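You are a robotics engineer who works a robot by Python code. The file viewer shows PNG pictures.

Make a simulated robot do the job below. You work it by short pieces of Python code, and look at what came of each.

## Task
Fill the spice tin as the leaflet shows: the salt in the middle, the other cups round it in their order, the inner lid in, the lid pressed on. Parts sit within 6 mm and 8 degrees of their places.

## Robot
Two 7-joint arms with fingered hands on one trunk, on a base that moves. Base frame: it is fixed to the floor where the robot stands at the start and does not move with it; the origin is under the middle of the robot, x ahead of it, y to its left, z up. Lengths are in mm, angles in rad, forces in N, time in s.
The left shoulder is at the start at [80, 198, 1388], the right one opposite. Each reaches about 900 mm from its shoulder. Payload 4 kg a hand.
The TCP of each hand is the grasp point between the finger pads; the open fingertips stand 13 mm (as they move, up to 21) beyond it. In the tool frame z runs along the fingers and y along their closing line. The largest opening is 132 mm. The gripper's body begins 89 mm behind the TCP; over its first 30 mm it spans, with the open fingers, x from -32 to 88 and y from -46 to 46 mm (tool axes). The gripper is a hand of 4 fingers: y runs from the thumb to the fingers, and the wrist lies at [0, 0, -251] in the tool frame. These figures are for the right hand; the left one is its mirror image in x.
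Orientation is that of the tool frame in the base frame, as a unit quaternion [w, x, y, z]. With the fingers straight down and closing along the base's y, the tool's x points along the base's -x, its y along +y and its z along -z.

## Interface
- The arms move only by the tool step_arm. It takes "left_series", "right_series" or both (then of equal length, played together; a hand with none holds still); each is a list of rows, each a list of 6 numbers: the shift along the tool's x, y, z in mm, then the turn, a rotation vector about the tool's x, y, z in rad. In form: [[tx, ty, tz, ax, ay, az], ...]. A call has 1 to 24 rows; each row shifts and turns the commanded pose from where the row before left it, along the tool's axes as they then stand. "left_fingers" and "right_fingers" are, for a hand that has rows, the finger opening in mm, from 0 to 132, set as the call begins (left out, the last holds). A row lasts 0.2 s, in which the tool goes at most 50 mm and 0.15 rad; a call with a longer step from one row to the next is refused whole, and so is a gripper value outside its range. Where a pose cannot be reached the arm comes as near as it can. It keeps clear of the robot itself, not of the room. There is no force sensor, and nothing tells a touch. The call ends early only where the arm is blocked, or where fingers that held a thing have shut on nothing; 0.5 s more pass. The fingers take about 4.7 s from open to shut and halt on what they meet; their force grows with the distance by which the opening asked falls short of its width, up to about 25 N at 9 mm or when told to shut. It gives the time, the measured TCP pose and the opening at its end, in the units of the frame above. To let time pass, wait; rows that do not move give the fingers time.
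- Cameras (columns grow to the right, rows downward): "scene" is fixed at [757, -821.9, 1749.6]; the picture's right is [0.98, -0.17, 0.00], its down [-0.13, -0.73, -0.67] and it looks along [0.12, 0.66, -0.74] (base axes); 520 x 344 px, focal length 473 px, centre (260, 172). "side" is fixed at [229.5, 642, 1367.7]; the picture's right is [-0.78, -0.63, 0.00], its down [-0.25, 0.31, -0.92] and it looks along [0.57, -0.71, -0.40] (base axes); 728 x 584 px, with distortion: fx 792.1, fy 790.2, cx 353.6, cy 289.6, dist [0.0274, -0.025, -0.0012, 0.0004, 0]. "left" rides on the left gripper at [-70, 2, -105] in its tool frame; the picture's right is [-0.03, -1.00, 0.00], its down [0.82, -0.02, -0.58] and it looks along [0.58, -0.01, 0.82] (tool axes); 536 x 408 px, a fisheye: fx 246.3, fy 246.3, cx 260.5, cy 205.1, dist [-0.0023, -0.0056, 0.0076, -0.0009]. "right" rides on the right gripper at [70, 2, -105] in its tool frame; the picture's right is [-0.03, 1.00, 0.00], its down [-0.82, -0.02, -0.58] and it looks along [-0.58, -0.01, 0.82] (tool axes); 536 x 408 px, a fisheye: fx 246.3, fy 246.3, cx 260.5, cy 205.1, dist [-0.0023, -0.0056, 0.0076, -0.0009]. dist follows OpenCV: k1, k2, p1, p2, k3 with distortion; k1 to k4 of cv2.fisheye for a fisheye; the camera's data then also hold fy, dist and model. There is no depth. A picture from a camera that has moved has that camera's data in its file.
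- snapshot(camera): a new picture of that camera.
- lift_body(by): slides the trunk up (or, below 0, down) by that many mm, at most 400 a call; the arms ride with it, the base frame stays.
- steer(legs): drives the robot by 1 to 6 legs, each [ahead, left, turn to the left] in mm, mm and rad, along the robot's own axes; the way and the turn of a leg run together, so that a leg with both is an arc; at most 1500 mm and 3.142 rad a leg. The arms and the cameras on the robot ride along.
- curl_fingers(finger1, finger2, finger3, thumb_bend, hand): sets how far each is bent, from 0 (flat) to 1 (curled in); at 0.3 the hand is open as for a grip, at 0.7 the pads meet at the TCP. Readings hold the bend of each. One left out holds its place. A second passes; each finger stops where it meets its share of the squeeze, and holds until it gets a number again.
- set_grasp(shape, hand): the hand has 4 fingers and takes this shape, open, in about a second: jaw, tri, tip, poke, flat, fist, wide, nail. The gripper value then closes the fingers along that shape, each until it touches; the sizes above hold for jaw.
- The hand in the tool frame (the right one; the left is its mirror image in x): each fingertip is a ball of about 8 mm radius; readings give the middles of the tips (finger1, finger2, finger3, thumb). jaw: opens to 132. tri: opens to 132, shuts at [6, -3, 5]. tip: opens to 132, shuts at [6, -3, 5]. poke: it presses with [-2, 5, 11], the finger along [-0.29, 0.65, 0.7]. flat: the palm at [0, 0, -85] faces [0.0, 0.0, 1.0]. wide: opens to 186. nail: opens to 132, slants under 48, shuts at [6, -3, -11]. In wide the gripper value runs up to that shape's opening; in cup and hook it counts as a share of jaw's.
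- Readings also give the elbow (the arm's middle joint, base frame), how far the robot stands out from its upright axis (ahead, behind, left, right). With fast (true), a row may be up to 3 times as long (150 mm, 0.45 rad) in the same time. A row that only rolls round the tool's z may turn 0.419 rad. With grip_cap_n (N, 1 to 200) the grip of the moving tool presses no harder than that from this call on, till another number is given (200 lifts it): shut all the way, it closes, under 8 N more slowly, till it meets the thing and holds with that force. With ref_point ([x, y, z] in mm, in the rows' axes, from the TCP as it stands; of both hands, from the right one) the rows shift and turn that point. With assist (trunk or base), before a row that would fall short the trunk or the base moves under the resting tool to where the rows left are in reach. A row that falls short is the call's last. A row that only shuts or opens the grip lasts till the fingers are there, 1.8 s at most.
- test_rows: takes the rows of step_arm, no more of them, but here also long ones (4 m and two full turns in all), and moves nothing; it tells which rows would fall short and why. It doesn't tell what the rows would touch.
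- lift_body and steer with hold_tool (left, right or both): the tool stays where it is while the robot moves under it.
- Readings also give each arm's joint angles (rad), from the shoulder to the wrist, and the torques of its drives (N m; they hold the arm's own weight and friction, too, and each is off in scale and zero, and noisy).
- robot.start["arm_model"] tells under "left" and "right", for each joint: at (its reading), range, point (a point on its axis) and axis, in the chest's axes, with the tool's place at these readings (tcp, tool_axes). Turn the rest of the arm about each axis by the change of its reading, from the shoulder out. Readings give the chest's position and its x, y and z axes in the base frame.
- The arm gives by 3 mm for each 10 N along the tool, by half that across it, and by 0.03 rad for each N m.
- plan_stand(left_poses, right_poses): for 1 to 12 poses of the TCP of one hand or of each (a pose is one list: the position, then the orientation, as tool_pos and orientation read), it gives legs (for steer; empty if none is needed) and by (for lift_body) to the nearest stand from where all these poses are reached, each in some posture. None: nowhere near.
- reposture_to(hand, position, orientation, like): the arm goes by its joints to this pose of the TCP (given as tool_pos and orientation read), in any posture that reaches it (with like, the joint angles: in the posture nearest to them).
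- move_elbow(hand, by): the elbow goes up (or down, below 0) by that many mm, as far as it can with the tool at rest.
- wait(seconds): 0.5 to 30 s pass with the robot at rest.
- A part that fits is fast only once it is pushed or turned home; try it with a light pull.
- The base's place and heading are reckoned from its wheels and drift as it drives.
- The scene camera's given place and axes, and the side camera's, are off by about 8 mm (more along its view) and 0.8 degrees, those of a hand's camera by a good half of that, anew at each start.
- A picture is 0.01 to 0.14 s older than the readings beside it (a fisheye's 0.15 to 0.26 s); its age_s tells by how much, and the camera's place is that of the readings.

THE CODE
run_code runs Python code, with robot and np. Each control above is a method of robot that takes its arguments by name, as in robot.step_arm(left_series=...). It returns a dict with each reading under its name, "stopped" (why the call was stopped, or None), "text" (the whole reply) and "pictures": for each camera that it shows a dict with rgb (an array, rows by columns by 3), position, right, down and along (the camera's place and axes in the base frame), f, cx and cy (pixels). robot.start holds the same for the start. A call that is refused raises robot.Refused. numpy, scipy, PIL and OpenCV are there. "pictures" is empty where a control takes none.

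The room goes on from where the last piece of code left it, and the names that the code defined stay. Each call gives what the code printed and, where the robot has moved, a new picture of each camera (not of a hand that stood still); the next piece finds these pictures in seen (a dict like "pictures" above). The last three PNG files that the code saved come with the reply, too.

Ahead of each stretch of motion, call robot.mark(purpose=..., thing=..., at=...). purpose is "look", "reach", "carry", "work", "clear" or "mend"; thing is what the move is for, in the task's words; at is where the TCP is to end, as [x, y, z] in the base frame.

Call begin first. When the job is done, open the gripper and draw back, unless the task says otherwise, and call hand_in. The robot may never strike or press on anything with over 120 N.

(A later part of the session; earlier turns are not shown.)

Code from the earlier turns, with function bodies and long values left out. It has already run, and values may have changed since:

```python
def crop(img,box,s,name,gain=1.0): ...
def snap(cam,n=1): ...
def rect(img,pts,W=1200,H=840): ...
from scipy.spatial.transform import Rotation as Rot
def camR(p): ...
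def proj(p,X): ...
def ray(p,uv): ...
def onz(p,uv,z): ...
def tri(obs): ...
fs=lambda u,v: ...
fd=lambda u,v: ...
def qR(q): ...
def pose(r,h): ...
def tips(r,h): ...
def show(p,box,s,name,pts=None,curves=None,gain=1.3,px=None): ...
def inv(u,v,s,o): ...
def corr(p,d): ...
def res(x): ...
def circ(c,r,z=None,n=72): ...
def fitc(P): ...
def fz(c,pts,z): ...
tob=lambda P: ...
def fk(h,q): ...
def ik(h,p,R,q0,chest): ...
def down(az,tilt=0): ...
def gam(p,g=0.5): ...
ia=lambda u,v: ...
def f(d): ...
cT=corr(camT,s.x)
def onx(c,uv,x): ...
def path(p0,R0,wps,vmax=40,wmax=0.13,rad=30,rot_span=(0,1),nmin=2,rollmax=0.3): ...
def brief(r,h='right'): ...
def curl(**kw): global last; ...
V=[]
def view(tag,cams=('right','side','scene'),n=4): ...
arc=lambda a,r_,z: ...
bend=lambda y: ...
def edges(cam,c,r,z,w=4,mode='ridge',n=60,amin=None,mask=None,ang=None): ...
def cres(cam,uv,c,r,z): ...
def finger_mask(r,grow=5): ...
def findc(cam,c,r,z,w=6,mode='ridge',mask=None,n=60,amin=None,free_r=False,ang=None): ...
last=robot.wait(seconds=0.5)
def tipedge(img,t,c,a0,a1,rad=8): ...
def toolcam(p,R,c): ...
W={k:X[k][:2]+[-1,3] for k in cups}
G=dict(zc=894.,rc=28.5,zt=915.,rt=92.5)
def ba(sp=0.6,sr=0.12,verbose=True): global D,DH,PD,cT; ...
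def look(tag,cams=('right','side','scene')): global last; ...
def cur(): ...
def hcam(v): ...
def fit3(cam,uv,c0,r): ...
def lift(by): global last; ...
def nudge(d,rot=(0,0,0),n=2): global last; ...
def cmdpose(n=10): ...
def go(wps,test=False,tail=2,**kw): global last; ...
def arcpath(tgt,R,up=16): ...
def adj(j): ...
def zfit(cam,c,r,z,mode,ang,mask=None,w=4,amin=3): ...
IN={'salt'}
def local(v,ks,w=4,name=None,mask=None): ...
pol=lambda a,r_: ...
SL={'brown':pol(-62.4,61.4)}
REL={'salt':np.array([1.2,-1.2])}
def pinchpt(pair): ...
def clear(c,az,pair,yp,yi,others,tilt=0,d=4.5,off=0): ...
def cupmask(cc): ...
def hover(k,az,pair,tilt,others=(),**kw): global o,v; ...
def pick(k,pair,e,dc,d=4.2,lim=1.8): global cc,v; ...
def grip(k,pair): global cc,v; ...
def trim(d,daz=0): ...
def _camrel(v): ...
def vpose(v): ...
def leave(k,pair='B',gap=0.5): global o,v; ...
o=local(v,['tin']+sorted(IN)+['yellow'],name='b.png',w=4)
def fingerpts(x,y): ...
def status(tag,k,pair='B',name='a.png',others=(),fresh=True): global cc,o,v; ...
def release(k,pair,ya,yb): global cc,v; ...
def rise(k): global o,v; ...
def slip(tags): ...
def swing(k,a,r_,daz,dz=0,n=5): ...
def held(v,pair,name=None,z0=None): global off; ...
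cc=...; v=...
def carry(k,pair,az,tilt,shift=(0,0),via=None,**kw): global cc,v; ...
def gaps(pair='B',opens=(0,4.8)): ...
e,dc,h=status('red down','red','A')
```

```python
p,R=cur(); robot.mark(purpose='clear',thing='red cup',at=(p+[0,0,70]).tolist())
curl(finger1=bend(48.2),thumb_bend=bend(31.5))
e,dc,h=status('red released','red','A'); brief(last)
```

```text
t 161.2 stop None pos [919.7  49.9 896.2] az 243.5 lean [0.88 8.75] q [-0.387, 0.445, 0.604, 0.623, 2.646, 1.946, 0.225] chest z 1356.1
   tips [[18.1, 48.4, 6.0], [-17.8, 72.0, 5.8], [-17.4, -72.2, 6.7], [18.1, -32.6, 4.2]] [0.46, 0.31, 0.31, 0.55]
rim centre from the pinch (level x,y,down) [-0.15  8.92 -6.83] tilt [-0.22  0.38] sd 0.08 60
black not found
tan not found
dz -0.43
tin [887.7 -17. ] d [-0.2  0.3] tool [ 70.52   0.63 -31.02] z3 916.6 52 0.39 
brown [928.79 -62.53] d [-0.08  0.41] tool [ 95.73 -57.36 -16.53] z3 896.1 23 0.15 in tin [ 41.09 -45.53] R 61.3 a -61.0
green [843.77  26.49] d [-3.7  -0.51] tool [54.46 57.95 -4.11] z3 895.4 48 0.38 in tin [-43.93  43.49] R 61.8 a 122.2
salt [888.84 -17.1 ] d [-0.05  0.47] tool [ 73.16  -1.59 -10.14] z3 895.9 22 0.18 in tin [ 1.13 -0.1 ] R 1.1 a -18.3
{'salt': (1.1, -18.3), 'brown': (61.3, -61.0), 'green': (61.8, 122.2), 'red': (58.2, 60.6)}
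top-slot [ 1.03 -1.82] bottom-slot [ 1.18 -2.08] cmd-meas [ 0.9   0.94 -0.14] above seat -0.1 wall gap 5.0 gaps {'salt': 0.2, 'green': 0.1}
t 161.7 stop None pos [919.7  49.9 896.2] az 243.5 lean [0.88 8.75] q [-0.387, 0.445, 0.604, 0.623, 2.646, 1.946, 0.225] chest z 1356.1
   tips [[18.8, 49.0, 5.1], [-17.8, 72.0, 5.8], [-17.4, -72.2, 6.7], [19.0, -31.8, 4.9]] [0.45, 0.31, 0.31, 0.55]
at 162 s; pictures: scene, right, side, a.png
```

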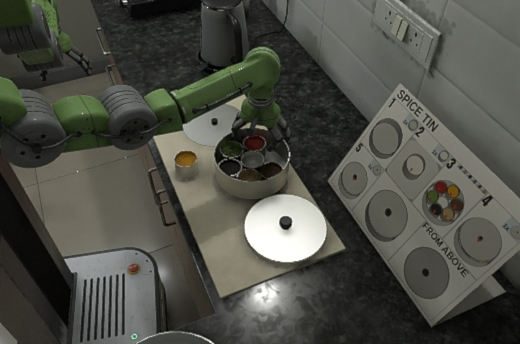

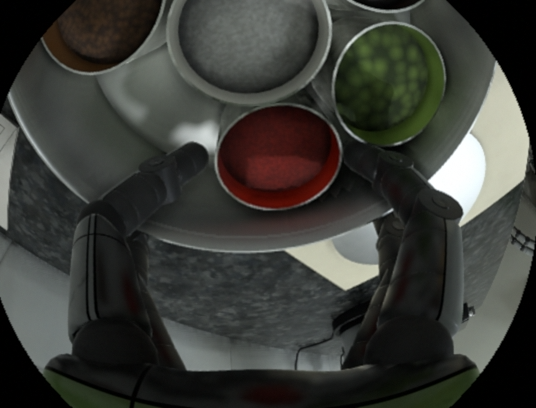

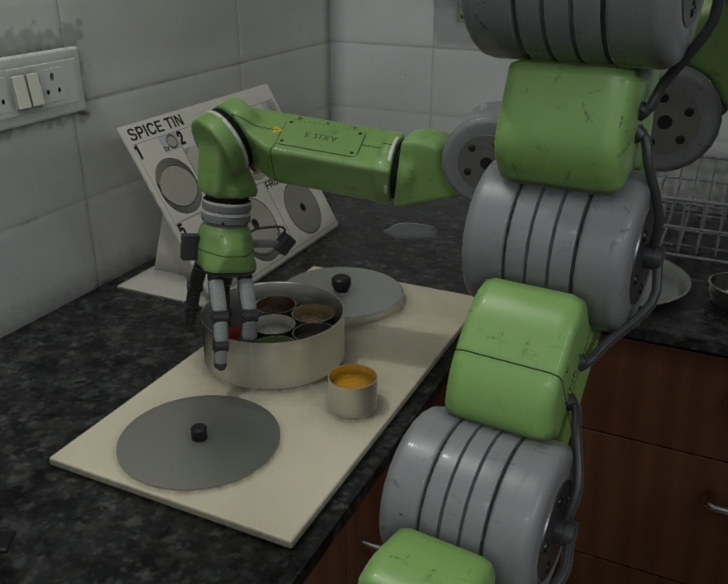

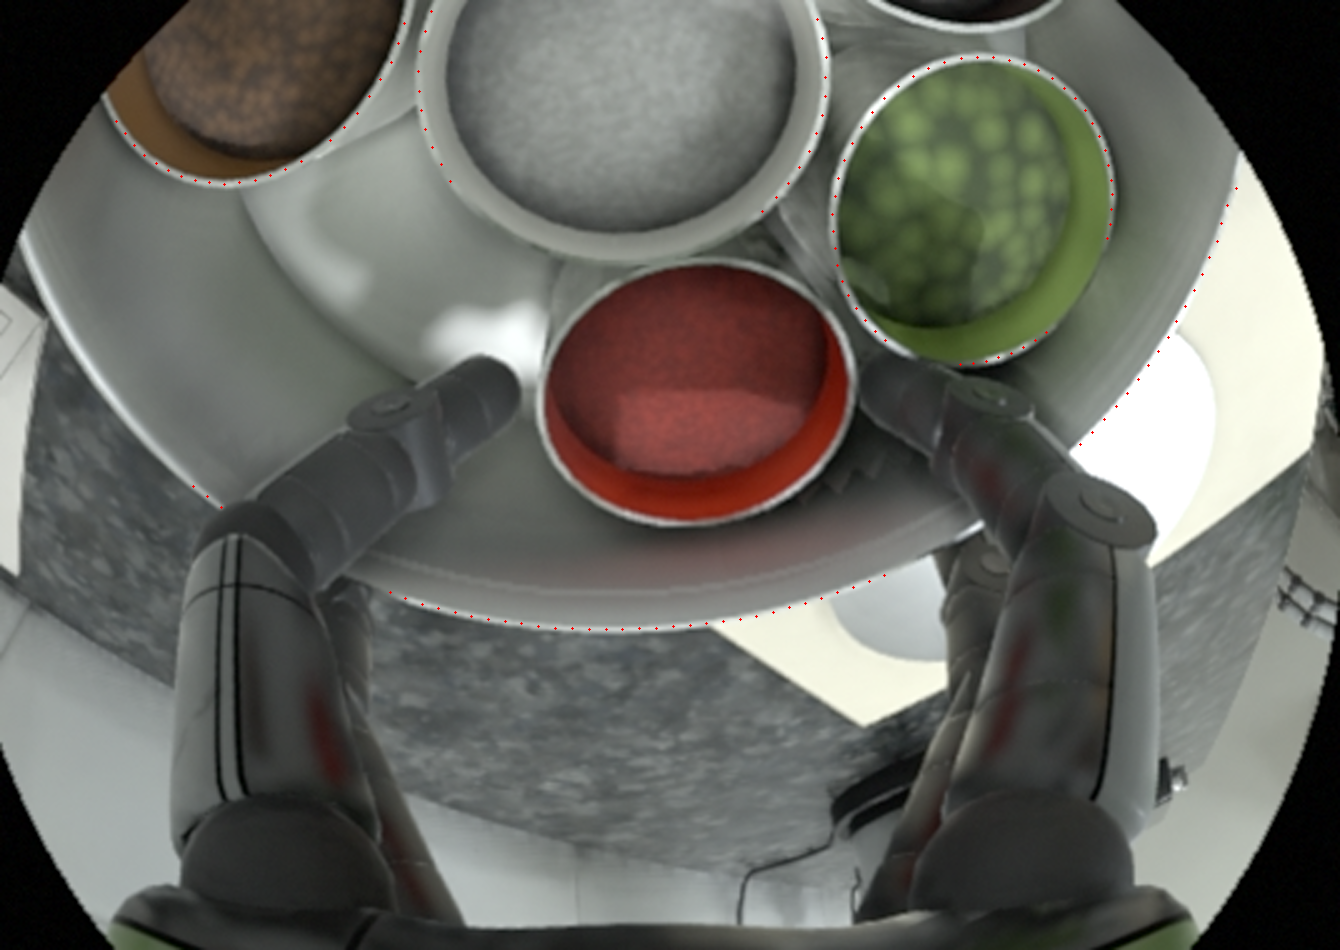

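```python
robot.mark(purpose='work',thing='red cup',at=cur()[0].tolist())
curl(thumb_bend=bend(23.3))
REL['green']=o['green']['rel']; W['green']=W['tin']+REL['green']
e,dc,h=status('red pushed','red','A',fresh=False,name=None)
```

```text
t 162.5 stop None pos [919.8  49.8 896.3] az 243.5 lean [0.88 8.75] q [-0.387, 0.445, 0.604, 0.623, 2.646, 1.946, 0.225] chest z 1356.1
   tips [[18.8, 49.0, 5.1], [-17.8, 72.0, 5.8], [-17.4, -72.2, 6.7], [19.2, -25.3, 4.8]] [0.45, 0.31, 0.31, 0.59]
rim centre from the pinch (level x,y,down) [-0.08 11.35 -6.92] tilt [-0.11  0.39] sd 0.08 60
black not found
tan not found
dz -0.37
tin [887.67 -16.97] d [-0.23  0.33] tool [ 70.47   0.81 -31.01] z3 916.6 53 0.39 
brown [928.82 -62.59] d [-0.04  0.36] tool [ 95.73 -57.27 -16.53] z3 896.1 24 0.12 in tin [ 41.16 -45.62] R 61.4 a -61.0
green [843.79  26.43] d [-0.18  0.24] tool [54.46 58.05 -4.12] z3 895.5 48 0.31 in tin [-43.88  43.4 ] R 61.7 a 122.2
salt [888.85 -17.18] d [-0.04  0.39] tool [ 73.18  -1.5  -10.15] z3 895.9 19 0.16 in tin [ 1.18 -0.21] R 1.2 a -23.4
{'salt': (1.2, -23.4), 'brown': (61.4, -61.0), 'green': (61.7, 122.2), 'red': (58.5, 62.7)}
top-slot [-1.04 -0.92] bottom-slot [-0.96 -1.2 ] cmd-meas [ 0.76  1.13 -0.23] above seat -0.1 wall gap 4.7 gaps {'salt': 0.5, 'green': 1.8}
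at 163 s; pictures: scene, right, side
```

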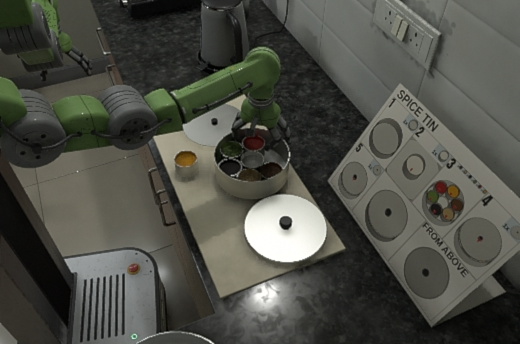

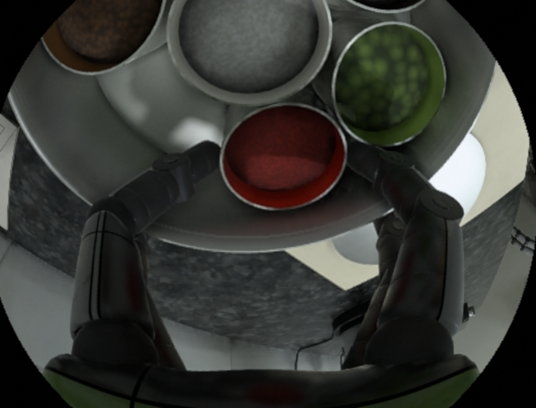

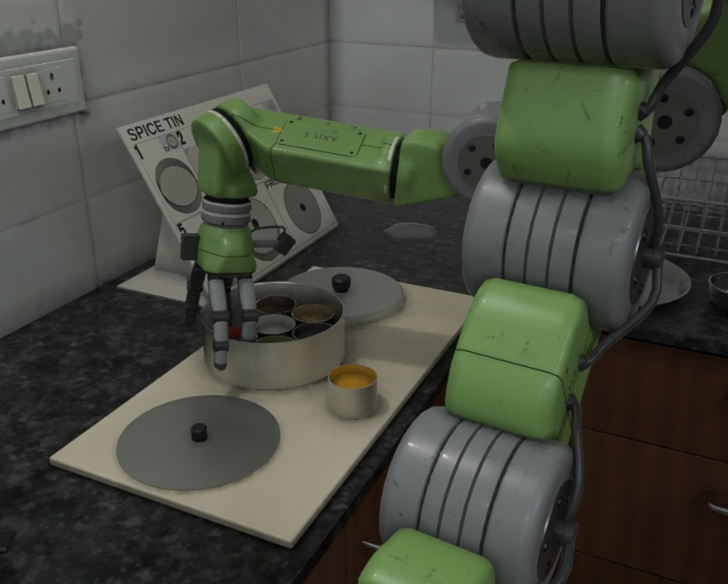

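```python
p,R=cur(); REL['red']=(p+R@cc)[:2]-o['tin']['c']; W['red']=W['tin']+REL['red']
robot.mark(purpose='clear',thing='red cup',at=(p+[0,0,70]).tolist())
curl(thumb_bend=bend(33))
rise('red')
R=down(243,-10); tgt=np.r_[W['yellow'],964.5]+3.2*down(243)[:,0]-R@pinchpt('B')
robot.mark(purpose='reach',thing='yellow cup',at=(tgt-[0,0,76]).tolist())
curl(finger2=bend(44),finger3=bend(44),finger1=bend(66),thumb_bend=bend(66))
go([(tgt,R)],vmax=30,wmax=0.14)
v=look('over yellow'); o=local(v,['yellow','tin'],name='a.png'); p,R=cur(); dc=cmdpose(20)[0]-p
e=np.r_[o['yellow']['c'],o['yellow']['z']]-(p+R@pinchpt('B')); print(e@down(243),dc@down(243))
```

```text
t 163.4 stop None pos [919.7  49.9 896.2] az 243.5 lean [0.88 8.75] q [-0.387, 0.445, 0.604, 0.623, 2.646, 1.946, 0.225] chest z 1356.1
   tips [[18.8, 49.0, 5.1], [-17.8, 72.0, 5.8], [-17.4, -72.2, 6.7], [19.7, -34.0, 4.5]] [0.45, 0.31, 0.31, 0.54]
t 164.8 stop None pos [920.   49.1 968.7] az 243.5 lean [0.88 8.75] q [-0.389, 0.443, 0.609, 0.618, 2.646, 1.946, 0.225] chest z 1425.8
   tips [[18.8, 49.0, 5.1], [-17.8, 72.0, 5.8], [-17.4, -72.2, 6.7], [19.7, -34.0, 4.5]] [0.45, 0.31, 0.31, 0.54]
   lifted [ 0.3 -0.8 72.5] in 1.4 [-836.0, 4.0]
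black not found
tan not found
dz -0.24
tin [888.01 -17.88] d [ 0.11 -0.58] tool [80.76 -3.86 40.08] z3 916.9 98 0.23 
brown [929.2  -63.62] d [ 0.34 -0.67] tool [106.05 -62.04  54.59] z3 896.2 31 0.08 in tin [ 41.19 -45.73] R 61.6 a -61.1
green [844.2   25.31] d [ 0.23 -0.88] tool [64.94 53.24 66.93] z3 895.6 52 0.15 in tin [-43.81  43.19] R 61.5 a 122.3
red [902.48  38.66] d [ 0.26 -0.81] tool [27.34  6.86 69.82] z3 895.6 55 0.2 in tin [14.46 56.54] R 58.4 a 62.6
salt [889.18 -18.37] d [ 0.3 -0.8] tool [83.71 -6.28 60.91] z3 895.9 32 0.14 in tin [ 1.17 -0.49] R 1.3 a -35.8
t 166.1 stop None pos [919.9  49.  969.1] az 243.5 lean [0.88 8.75] q [-0.389, 0.443, 0.609, 0.618, 2.646, 1.948, 0.225] chest z 1425.8
   tips [[18.3, 67.6, 5.3], [-17.9, 51.5, 8.4], [-18.6, -54.7, 8.7], [19.3, -68.3, 4.7]] [0.34, 0.43, 0.41, 0.35]
t 168.4 stop None pos [717.   -1.4 972.5] az 243.1 lean [-4.36 -8.84] q [-0.623, -0.361, 1.241, 0.911, 2.049, 2.527, 0.063] chest z 1426.7
   tips [[18.3, 67.6, 5.3], [-17.6, 44.6, 5.0], [-18.1, -44.5, 6.6], [18.8, -69.0, 5.5]] [0.34, 0.48, 0.47, 0.36]
   rows 11 err [ 0.23 -0.4  -0.05]
dz -0.64
yellow [725.81  16.5 ] d [-0.07 -0.38] tool [-34.23   1.31  76.25] z3 892.3 60 0.19 
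tin [888.21 -18.01] d [ 0.31 -0.71] tool [ -72.21 -159.19   45.53] z3 916.5 107 0.33 
[-3.73  1.13 72.98] [-0.89  0.66  1.02]
at 169 s; pictures: scene, right, left, side, b.png, a.png
```

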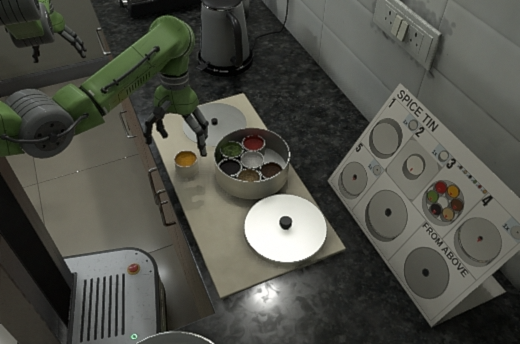

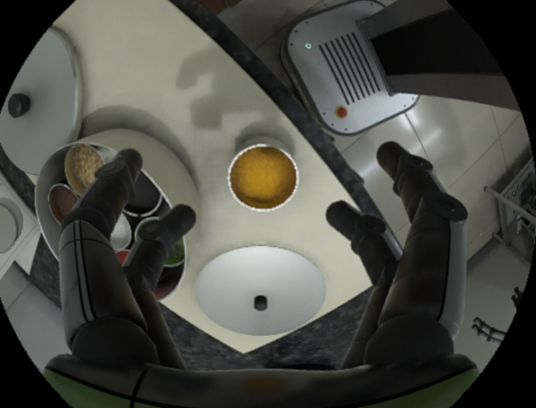

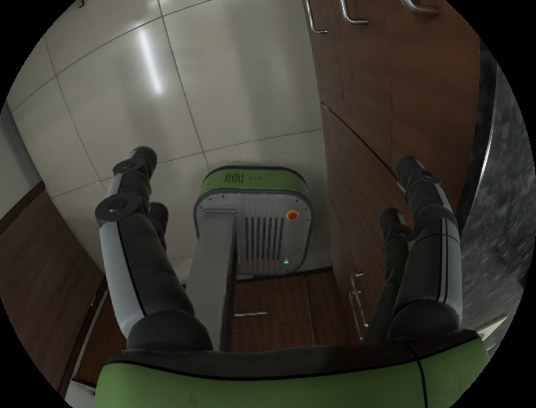

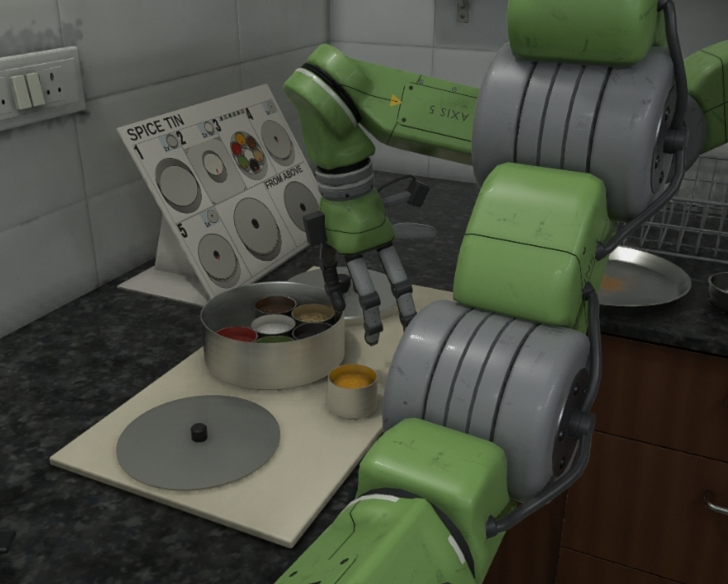

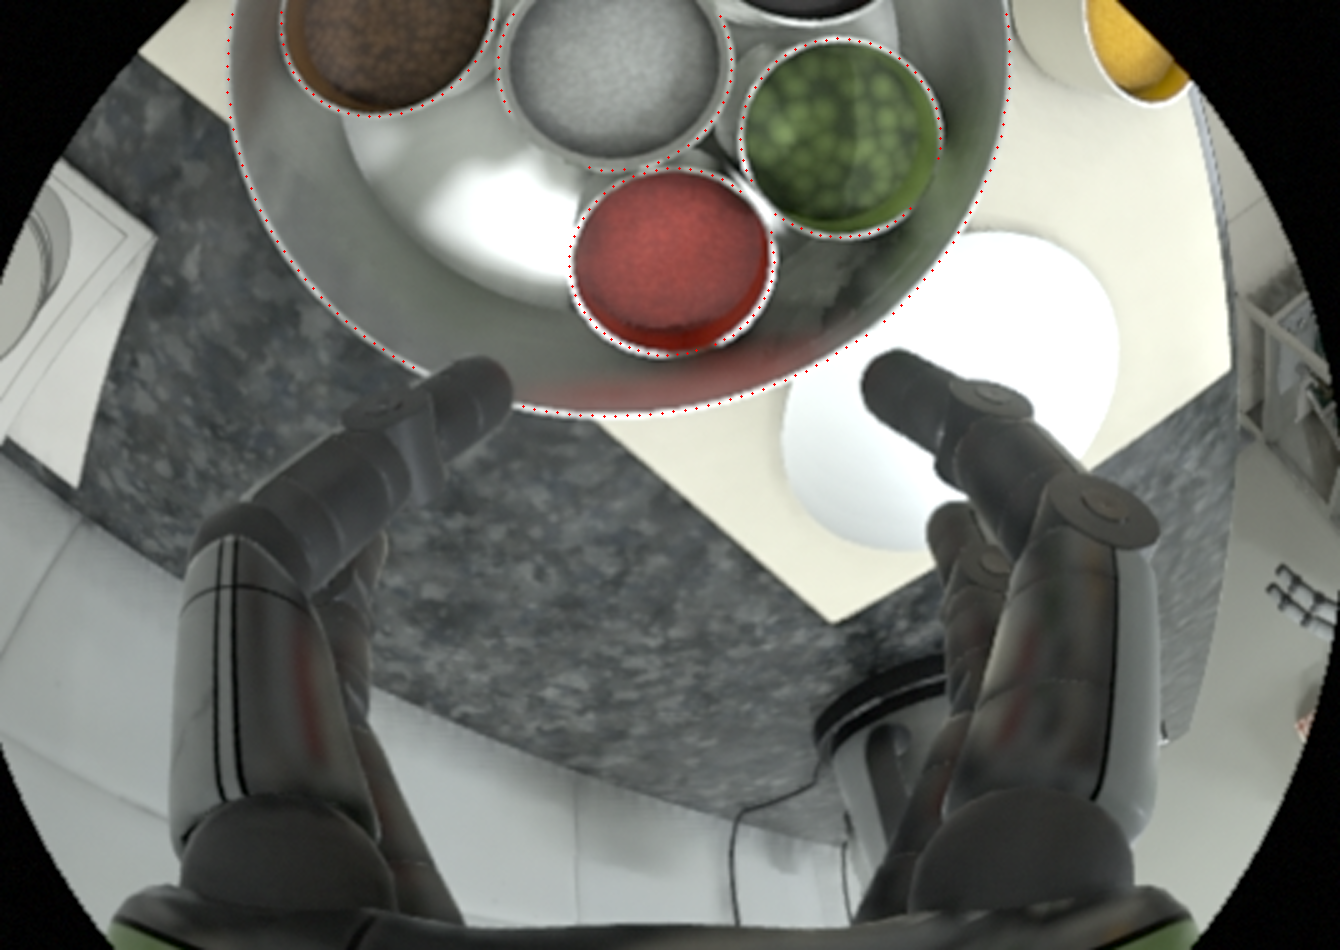

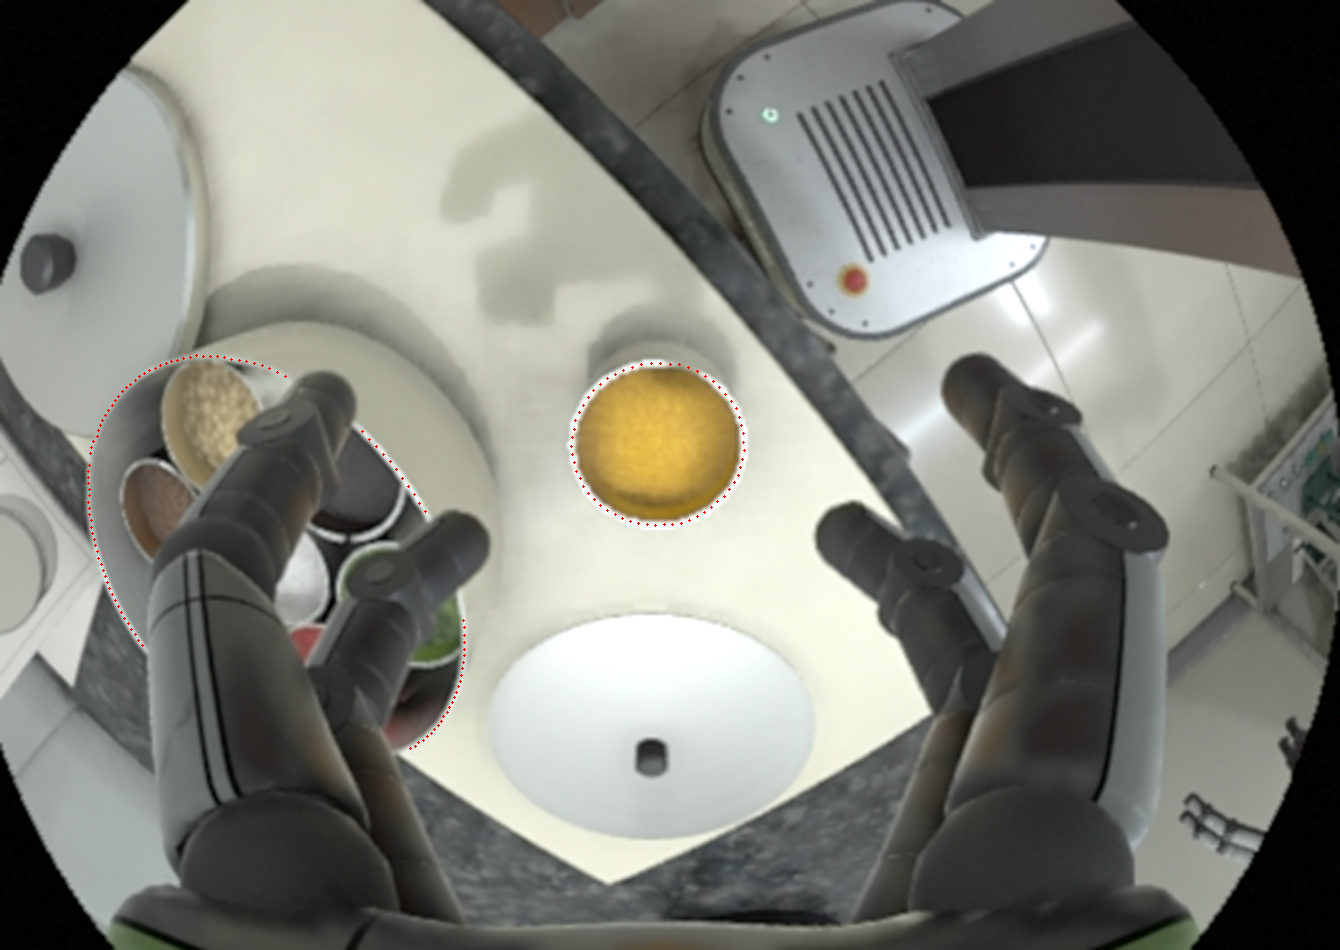

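```python
CURK='yellow'
pick('yellow','B',e,dc,d=4.3,lim=5.2)
oth=[REL[j] for j in IN]
for a in (0,1):
  for da in (-2,-1,0,1,2):
    print(a,da,[clear(pol(a,61.2),13.1+a+da,'B',yp,68,oth,-10,d=-off[2]+0.5,off=-off[0]) for yp in (33.6,38.6)])
R=down(13,-10); tgt=np.r_[W['tin']+pol(0,61.2),968]-R@cc
print(ik('right',tgt,R,np.array([-0.33,0.4,0.7,0.5,2.3,2.1,-2.1]),np.array([332,0,1426.])))
```

```text
t 170.4 stop None pos [717.1  -2.2 897. ] az 243.1 lean [-4.36 -8.84] q [-0.623, -0.365, 1.257, 0.888, 2.066, 2.506, 0.08] chest z 1352.1
   tips [[18.3, 67.6, 5.3], [-17.6, 44.6, 5.0], [-18.1, -44.5, 6.6], [18.8, -69.0, 5.5]] [0.34, 0.48, 0.47, 0.36]
   lifted [  0.   -0.8 -75.6] in 1.5 [-760.0, 80.0]
rim centre from the pinch (level x,y,down) [-3.52  1.24 -3.4 ] tilt [-0.36  0.01] sd 0.08 44
t 172.6 stop None pos [716.9  -2.  896.9] az 243.1 lean [-4.36 -8.84] q [-0.623, -0.365, 1.257, 0.888, 2.068, 2.506, 0.082] chest z 1352.1
   tips [[18.3, 67.6, 5.3], [-18.2, 31.0, 5.5], [-18.0, -36.4, 6.3], [18.6, -69.3, 5.6]] [0.34, 0.56, 0.53, 0.35]
rim centre from the pinch (level x,y,down) [-3.65 -1.79 -3.38] tilt [-0.3  -0.15] sd 0.10 47
0 -2 [array([ 0.01,  3.72, 32.31, 10.06]), array([-1.84,  1.53, 32.31, 10.06])]
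0 -1 [array([ 0.54,  4.38, 33.33, 10.68]), array([-1.2 ,  2.23, 33.33, 10.68])]
0 0 [array([ 1.07,  5.05, 34.35, 11.29]), array([-0.56,  2.93, 34.35, 11.29])]
0 1 [array([ 1.61,  4.38, 35.37, 10.68]), array([ 0.1 ,  2.23, 35.37, 10.68])]
0 2 [array([ 1.62,  3.72, 35.48, 10.06]), array([ 0.12,  1.53, 35.48, 10.06])]
1 -2 [array([ 1.02,  3.72, 33.12, 10.06]), array([-0.8 ,  1.53, 33.12, 10.06])]
1 -1 [array([ 1.54,  4.38, 34.15, 10.68]), array([-0.16,  2.23, 34.15, 10.68])]
1 0 [array([ 1.78,  5.05, 35.17, 11.29]), array([ 0.46,  2.93, 35.17, 11.29])]
1 1 [array([ 1.22,  4.38, 35.74, 10.68]), array([-0.2 ,  2.23, 35.74, 10.68])]
1 2 [array([ 0.67,  3.72, 34.73, 10.06]), array([-0.86,  1.53, 34.73, 10.06])]
(array([-0.35,  0.47,  0.6 ,  0.6 ,  2.56,  1.8 , -2.01]), np.float64(0.000259942984441818))
at 173 s; pictures: scene, right, left, side
```

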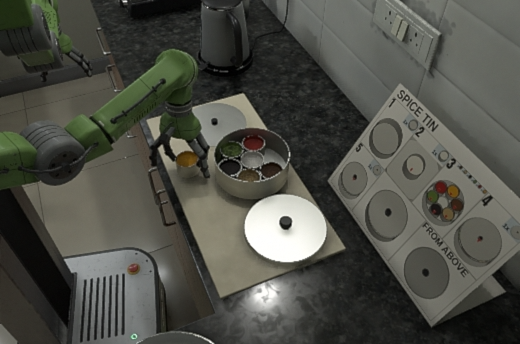

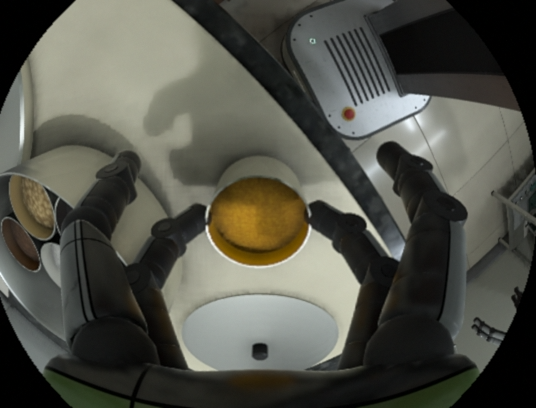

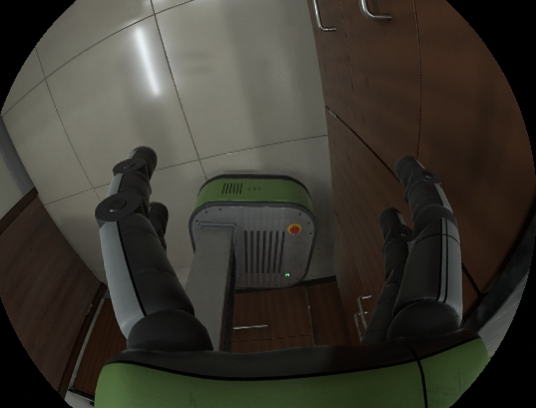

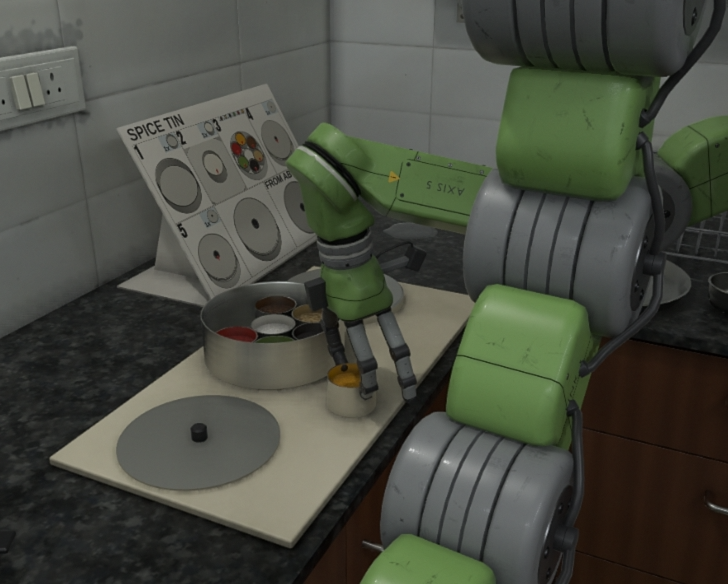

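```python
SL['yellow']=pol(1,61.2)
e,dc,h=carry('yellow','B',14.1,-10,wmax=0.145); gaps()
```

```text
t 174.1 stop None pos [719.   -0.2 973.2] az 243.1 lean [-4.36 -8.84] q [-0.623, -0.368, 1.271, 0.873, 2.07, 2.501, 0.084] chest z 1425.6
   tips [[18.3, 67.6, 5.3], [-18.2, 31.0, 5.5], [-18.0, -36.4, 6.3], [18.6, -69.3, 5.6]] [0.34, 0.56, 0.53, 0.35]
   lifted [ 2.1  1.8 76.3] in 1.5 [-837.0, 3.0]
rim centre from the pinch (level x,y,down) [-3.79 -2.01 -3.15] tilt [-0.11  0.37] sd 0.09 46
t 178.6 stop None pos [969.6  -1.2 971.8] az 14.0 lean [9.67 2.69] q [-0.342, 0.419, 0.84, 0.307, 2.627, 1.662, -1.97] chest z 1427.7
   tips [[18.3, 67.6, 5.3], [-18.2, 31.0, 5.5], [-18.0, -36.4, 6.3], [18.6, -69.3, 5.6]] [0.34, 0.56, 0.53, 0.35]
   rows 22 err [ 1.82 -1.89 -1.1 ]
rim centre from the pinch (level x,y,down) [-3.8  -2.05 -3.24] tilt [-0.48 -0.69] sd 0.25 49
salt not found
dz 0.89
tin [887.6  -17.21] d [-0.3   0.09] tool [-91.68  -3.2   38.14] z3 918.3 79 0.39 
black [830.75 -33.99] d [0.29 0.43] tool [-153.7    -0.64   48.5 ] z3 896.6 58 0.2 in tin [-56.85 -16.78] R 59.3 a -176.7
brown [928.97 -62.61] d [-0.12  0.43] tool [-66.71  50.96  63.87] z3 895.2 19 0.16 in tin [ 41.37 -45.39] R 61.4 a -60.8
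green [844.16  25.97] d [0.07 0.07] tool [-126.61  -55.55   53.56] z3 896.2 36 0.25 in tin [-43.44  43.18] R 61.3 a 122.1
red [902.24  39.24] d [-0.12 -0.  ] tool [-67.97 -54.33  64.06] z3 896.5 22 0.15 in tin [14.64 56.46] R 58.3 a 62.4
tan [871.28 -75.52] d [0.83 0.51] tool [-124.88   49.48   53.46] z3 894.7 36 0.34 in tin [-16.32 -58.3 ] R 60.5 a -118.7
{'brown': (61.4, -60.8), 'green': (61.3, 122.1), 'tan': (60.5, -118.7), 'black': (59.3, -176.7), 'red': (58.3, 62.4), 'yellow': (62.9, -0.3)}
top-slot [ 1.97 -0.93] bottom-slot [ 2.31 -0.45] cmd-meas [-2.03  0.43  0.68] above seat 69.9 wall gap -0.3 gaps {'salt': 4.3, 'brown': 5.6, 'red': 5.2}
finger2 ['cups 3.3 wall 2.8', 'cups 1.9 wall 0.6']
finger3 ['cups 4.0 wall 4.5', 'cups 2.7 wall 2.5']
finger1 ['cups 37.5 wall 14.6']
thumb ['cups 38.3 wall 11.5']
at 179 s; pictures: scene, right, left, side, a.png
```

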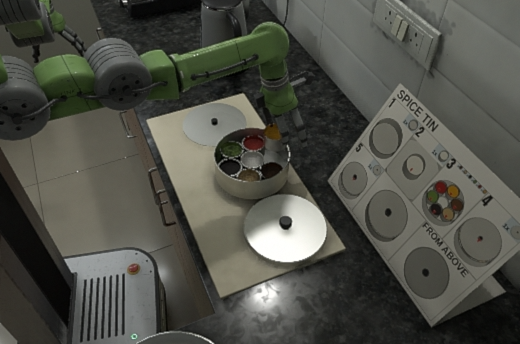

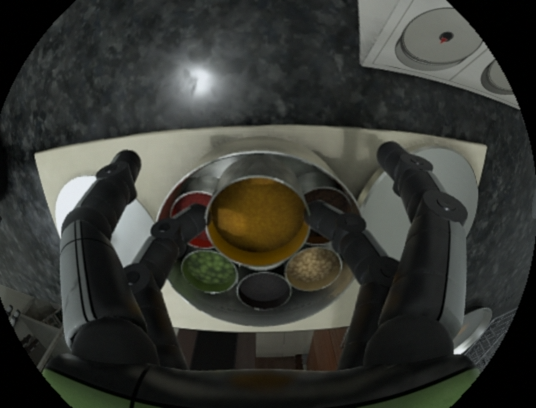

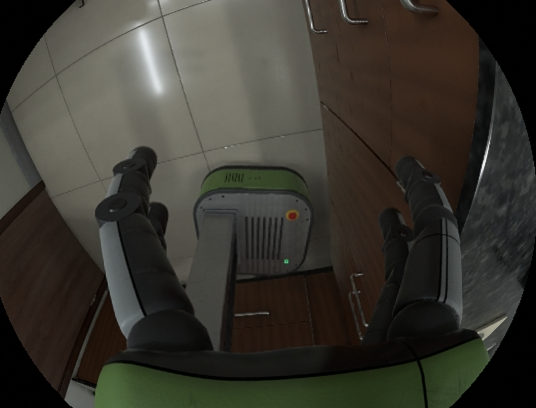

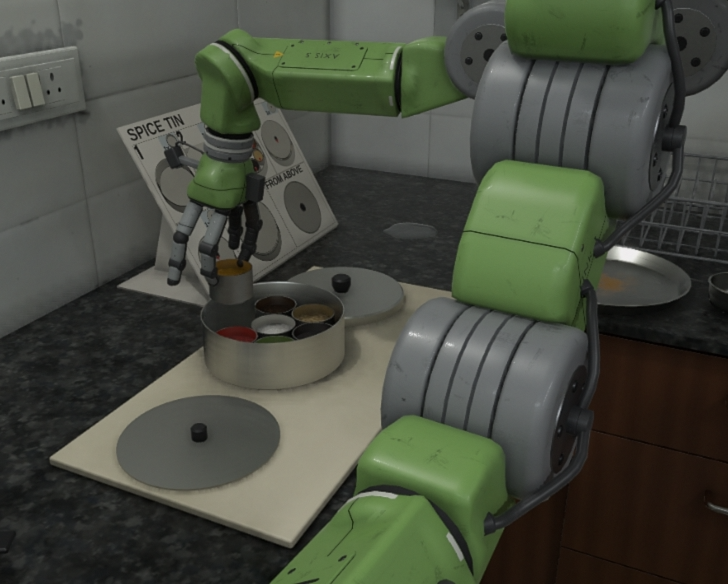

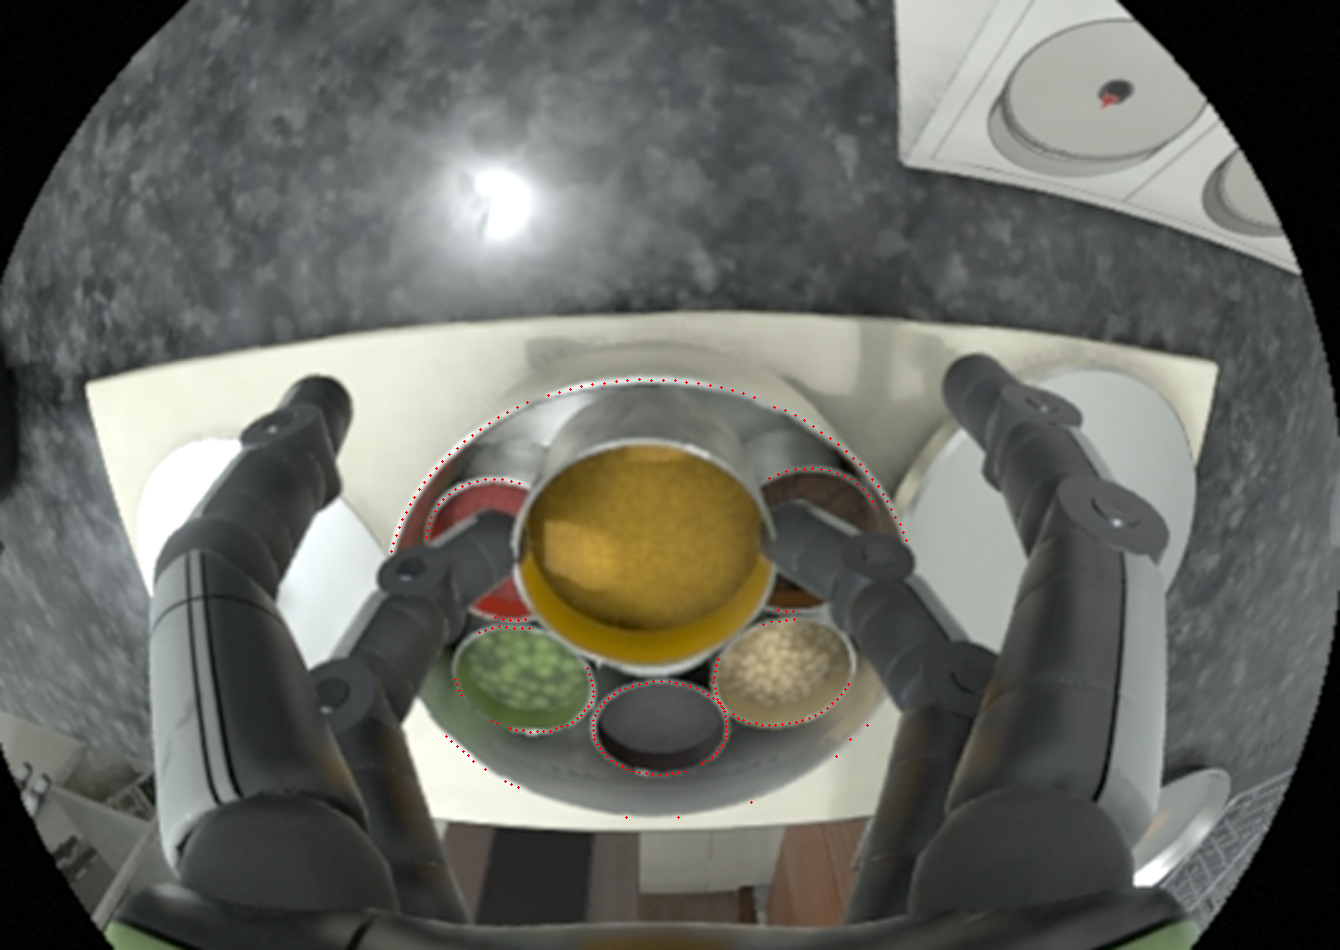

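```python
nudge([-0.3,0.3,0],n=2)
e,dc,h=status('yellow over slot 2','yellow',name=None); gaps()
Rb_=np.linalg.norm(SL['yellow']+e); print(Rb_)
if Rb_<62:
    lift(-(h+dc[2]-45))
    e,dc,h=status('yellow half down','yellow'); gaps()
```

```text
t 180.7 stop None pos [969.3   1.1 970.6] az 14.0 lean [9.67 2.69] q [-0.346, 0.415, 0.846, 0.309, 2.625, 1.667, -1.969] chest z 1427.7
   tips [[18.3, 67.6, 5.3], [-18.2, 31.0, 5.5], [-18.0, -36.4, 6.3], [18.6, -69.3, 5.6]] [0.34, 0.56, 0.53, 0.35]
   nudged [-0.4  2.3 -1.1] of [-0.3  0.3  0. ]
rim centre from the pinch (level x,y,down) [-3.77 -2.06 -3.18] tilt [-0.66 -0.61] sd 0.24 50
salt not found
dz -0.16
tin [887.77 -17.06] d [-0.13  0.24] tool [-91.15  -1.51  38.8 ] z3 917.1 133 0.29 
black [831.44 -33.68] d [0.98 0.73] tool [-152.63    1.     49.34] z3 895.0 59 0.2 in tin [-56.34 -16.63] R 58.7 a -176.7
brown [929.36 -61.87] d [0.26 1.16] tool [-65.83  52.15  64.56] z3 894.9 19 0.22 in tin [ 41.58 -44.82] R 61.1 a -60.2
green [844.96  26.21] d [0.87 0.31] tool [-125.41  -53.8    54.38] z3 893.6 31 0.35 in tin [-42.81  43.26] R 60.9 a 121.6
red [902.72  39.02] d [ 0.36 -0.22] tool [-67.18 -52.19  64.71] z3 894.0 19 0.22 in tin [14.95 56.08] R 58.0 a 62.0
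tan [872.17 -75.08] d [1.72 0.95] tool [-123.61   51.05   54.31] z3 892.7 31 0.41 in tin [-15.6  -58.02] R 60.1 a -118.2
{'brown': (61.1, -60.2), 'green': (60.9, 121.6), 'tan': (60.1, -118.2), 'black': (58.7, -176.7), 'red': (58.0, 62.0), 'yellow': (62.4, 1.3)}
top-slot [1.03 0.62] bottom-slot [1.5  1.05] cmd-meas [-1.46 -1.04  1.08] above seat 70.3 wall gap 0.1 gaps {'salt': 3.9, 'brown': 6.7, 'red': 3.6}
finger2 ['cups 3.6 wall 4.2', 'cups 2.0 wall 2.1']
finger3 ['cups 3.0 wall 3.9', 'cups 1.7 wall 1.9']
finger1 ['cups 36.7 wall 13.3']
thumb ['cups 38.0 wall 11.9']
62.91172799501076
at 181 s; pictures: scene, side
```

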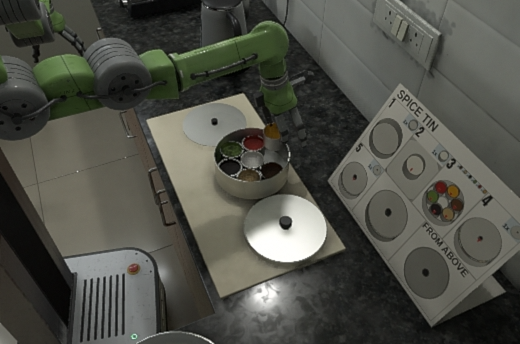

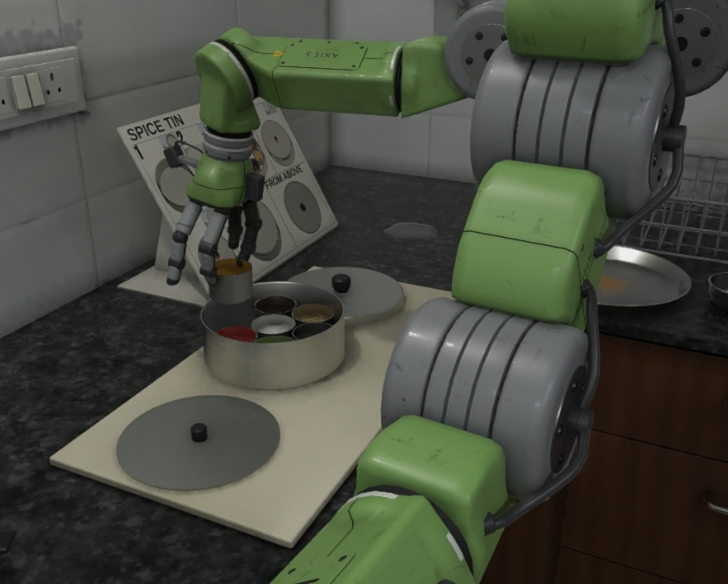

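```python
nudge([-1.5,-0.2,0],n=1)
e,dc,h=status('yellow over slot 3','yellow',name=None)
Rb_=np.linalg.norm(SL['yellow']+e); print(Rb_)
if Rb_<62:
    lift(-(h+dc[2]-45))
    e,dc,h=status('yellow half down','yellow'); gaps()
```

```text
t 182.0 stop None pos [968.   -0.3 971.4] az 14.0 lean [9.67 2.69] q [-0.346, 0.403, 0.857, 0.312, 2.623, 1.67, -1.97] chest z 1427.7
   tips [[18.3, 67.6, 5.3], [-18.2, 31.0, 5.5], [-18.0, -36.4, 6.3], [18.6, -69.3, 5.6]] [0.34, 0.56, 0.53, 0.35]
   nudged [-1.2 -1.3  0.9] of [-1.5 -0.2  0. ]
rim centre from the pinch (level x,y,down) [-3.75 -2.07 -3.19] tilt [-0.74 -0.41] sd 0.13 51
salt not found
dz 0.14
tin [887.92 -17.67] d [ 0.02 -0.37] tool [-89.15  -1.6   38.9 ] z3 917.4 132 0.3 
black [831.66 -34.3 ] d [1.2  0.12] tool [-150.56    0.94   49.41] z3 895.0 56 0.21 in tin [-56.26 -16.62] R 58.7 a -176.6
brown [929.47 -62.7 ] d [0.38 0.33] tool [-63.91  52.24  64.67] z3 895.5 22 0.18 in tin [ 41.55 -45.03] R 61.3 a -60.4
green [845.23  25.58] d [ 1.14 -0.31] tool [-123.32  -53.85   54.47] z3 894.5 32 0.29 in tin [-42.69  43.25] R 60.8 a 121.5
red [902.63  38.64] d [ 0.27 -0.61] tool [-65.38 -52.58  64.8 ] z3 894.2 20 0.2 in tin [14.71 56.31] R 58.2 a 62.3
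tan [872.28 -75.76] d [1.83 0.27] tool [-121.65   51.02   54.38] z3 893.5 27 0.36 in tin [-15.64 -58.09] R 60.2 a -118.2
{'brown': (61.3, -60.4), 'green': (60.8, 121.5), 'tan': (60.2, -118.2), 'black': (58.7, -176.6), 'red': (58.2, 62.3), 'yellow': (60.3, 1.2)}
top-slot [-0.89  0.03] bottom-slot [-0.38  0.32] cmd-meas [-1.22  0.12  1.1 ] above seat 70.2 wall gap 2.1 gaps {'salt': 1.9, 'brown': 5.5, 'red': 2.7}
60.91374948438756
t 183.5 stop None pos [966.3   0.8 945.6] az 14.0 lean [9.78 2.7 ] q [-0.346, 0.401, 0.866, 0.302, 2.625, 1.665, -1.969] chest z 1401.2
   tips [[18.3, 67.6, 5.3], [-18.2, 31.0, 5.5], [-18.0, -36.4, 6.3], [18.6, -69.3, 5.6]] [0.34, 0.56, 0.53, 0.35]
   lifted [ -1.6   0.8 -25.5] in 1.0 [-811.0, 29.0]
rim centre from the pinch (level x,y,down) [-3.86 -2.05 -3.08] tilt [-0.29 -0.52] sd 0.25 51
dz -0.15
tin [887.26 -17.66] d [-0.64 -0.36] tool [-85.05  -1.69  13.79] z3 917.6 100 0.42 
black [830.31 -34.45] d [-0.15 -0.03] tool [-147.16    0.81   24.18] z3 895.4 57 0.21 in tin [-56.95 -16.79] R 59.4 a -176.7
brown [928.77 -63.  ] d [-0.32  0.03] tool [-59.96  52.48  39.51] z3 895.4 24 0.2 in tin [ 41.51 -45.34] R 61.5 a -60.6
green [843.67  25.5 ] d [-0.42 -0.39] tool [-120.07  -54.08   29.24] z3 895.0 45 0.29 in tin [-43.59  43.16] R 61.3 a 122.2
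red [901.91  38.75] d [-0.46 -0.49] tool [-61.28 -52.75  39.71] z3 895.2 20 0.2 in tin [14.65 56.41] R 58.3 a 62.3
salt [889.86 -17.37] d [0.79 0.42] tool [-86.21  -1.25  35.05] z3 892.6 29 0.29 in tin [2.6  0.28] R 2.6 a -6.9
tan [870.54 -76.15] d [ 0.09 -0.12] tool [-118.71   51.05   29.04] z3 894.1 44 0.37 in tin [-16.72 -58.49] R 60.8 a -119.1
{'salt': (2.6, -6.9), 'brown': (61.5, -60.6), 'green': (61.3, 122.2), 'tan': (60.8, -119.1), 'black': (59.4, -176.7), 'red': (58.3, 62.3), 'yellow': (60.6, 1.3)}
top-slot [-0.64  0.12] bottom-slot [-0.44  0.48] cmd-meas [-0.06  0.02  0.12] above seat 44.6 wall gap 2.1 gaps {'salt': 1.9, 'brown': 5.6, 'red': 2.6}
finger2 ['cups 2.2 wall 5.5', 'cups 0.5 wall 3.3']
finger3 ['cups 1.5 wall 5.3', 'cups 0.2 wall 3.3']
finger1 ['cups 35.2 wall 12.0']
thumb ['cups 36.4 wall 10.6']
at 184 s; pictures: scene, right, left, side, a.png
```

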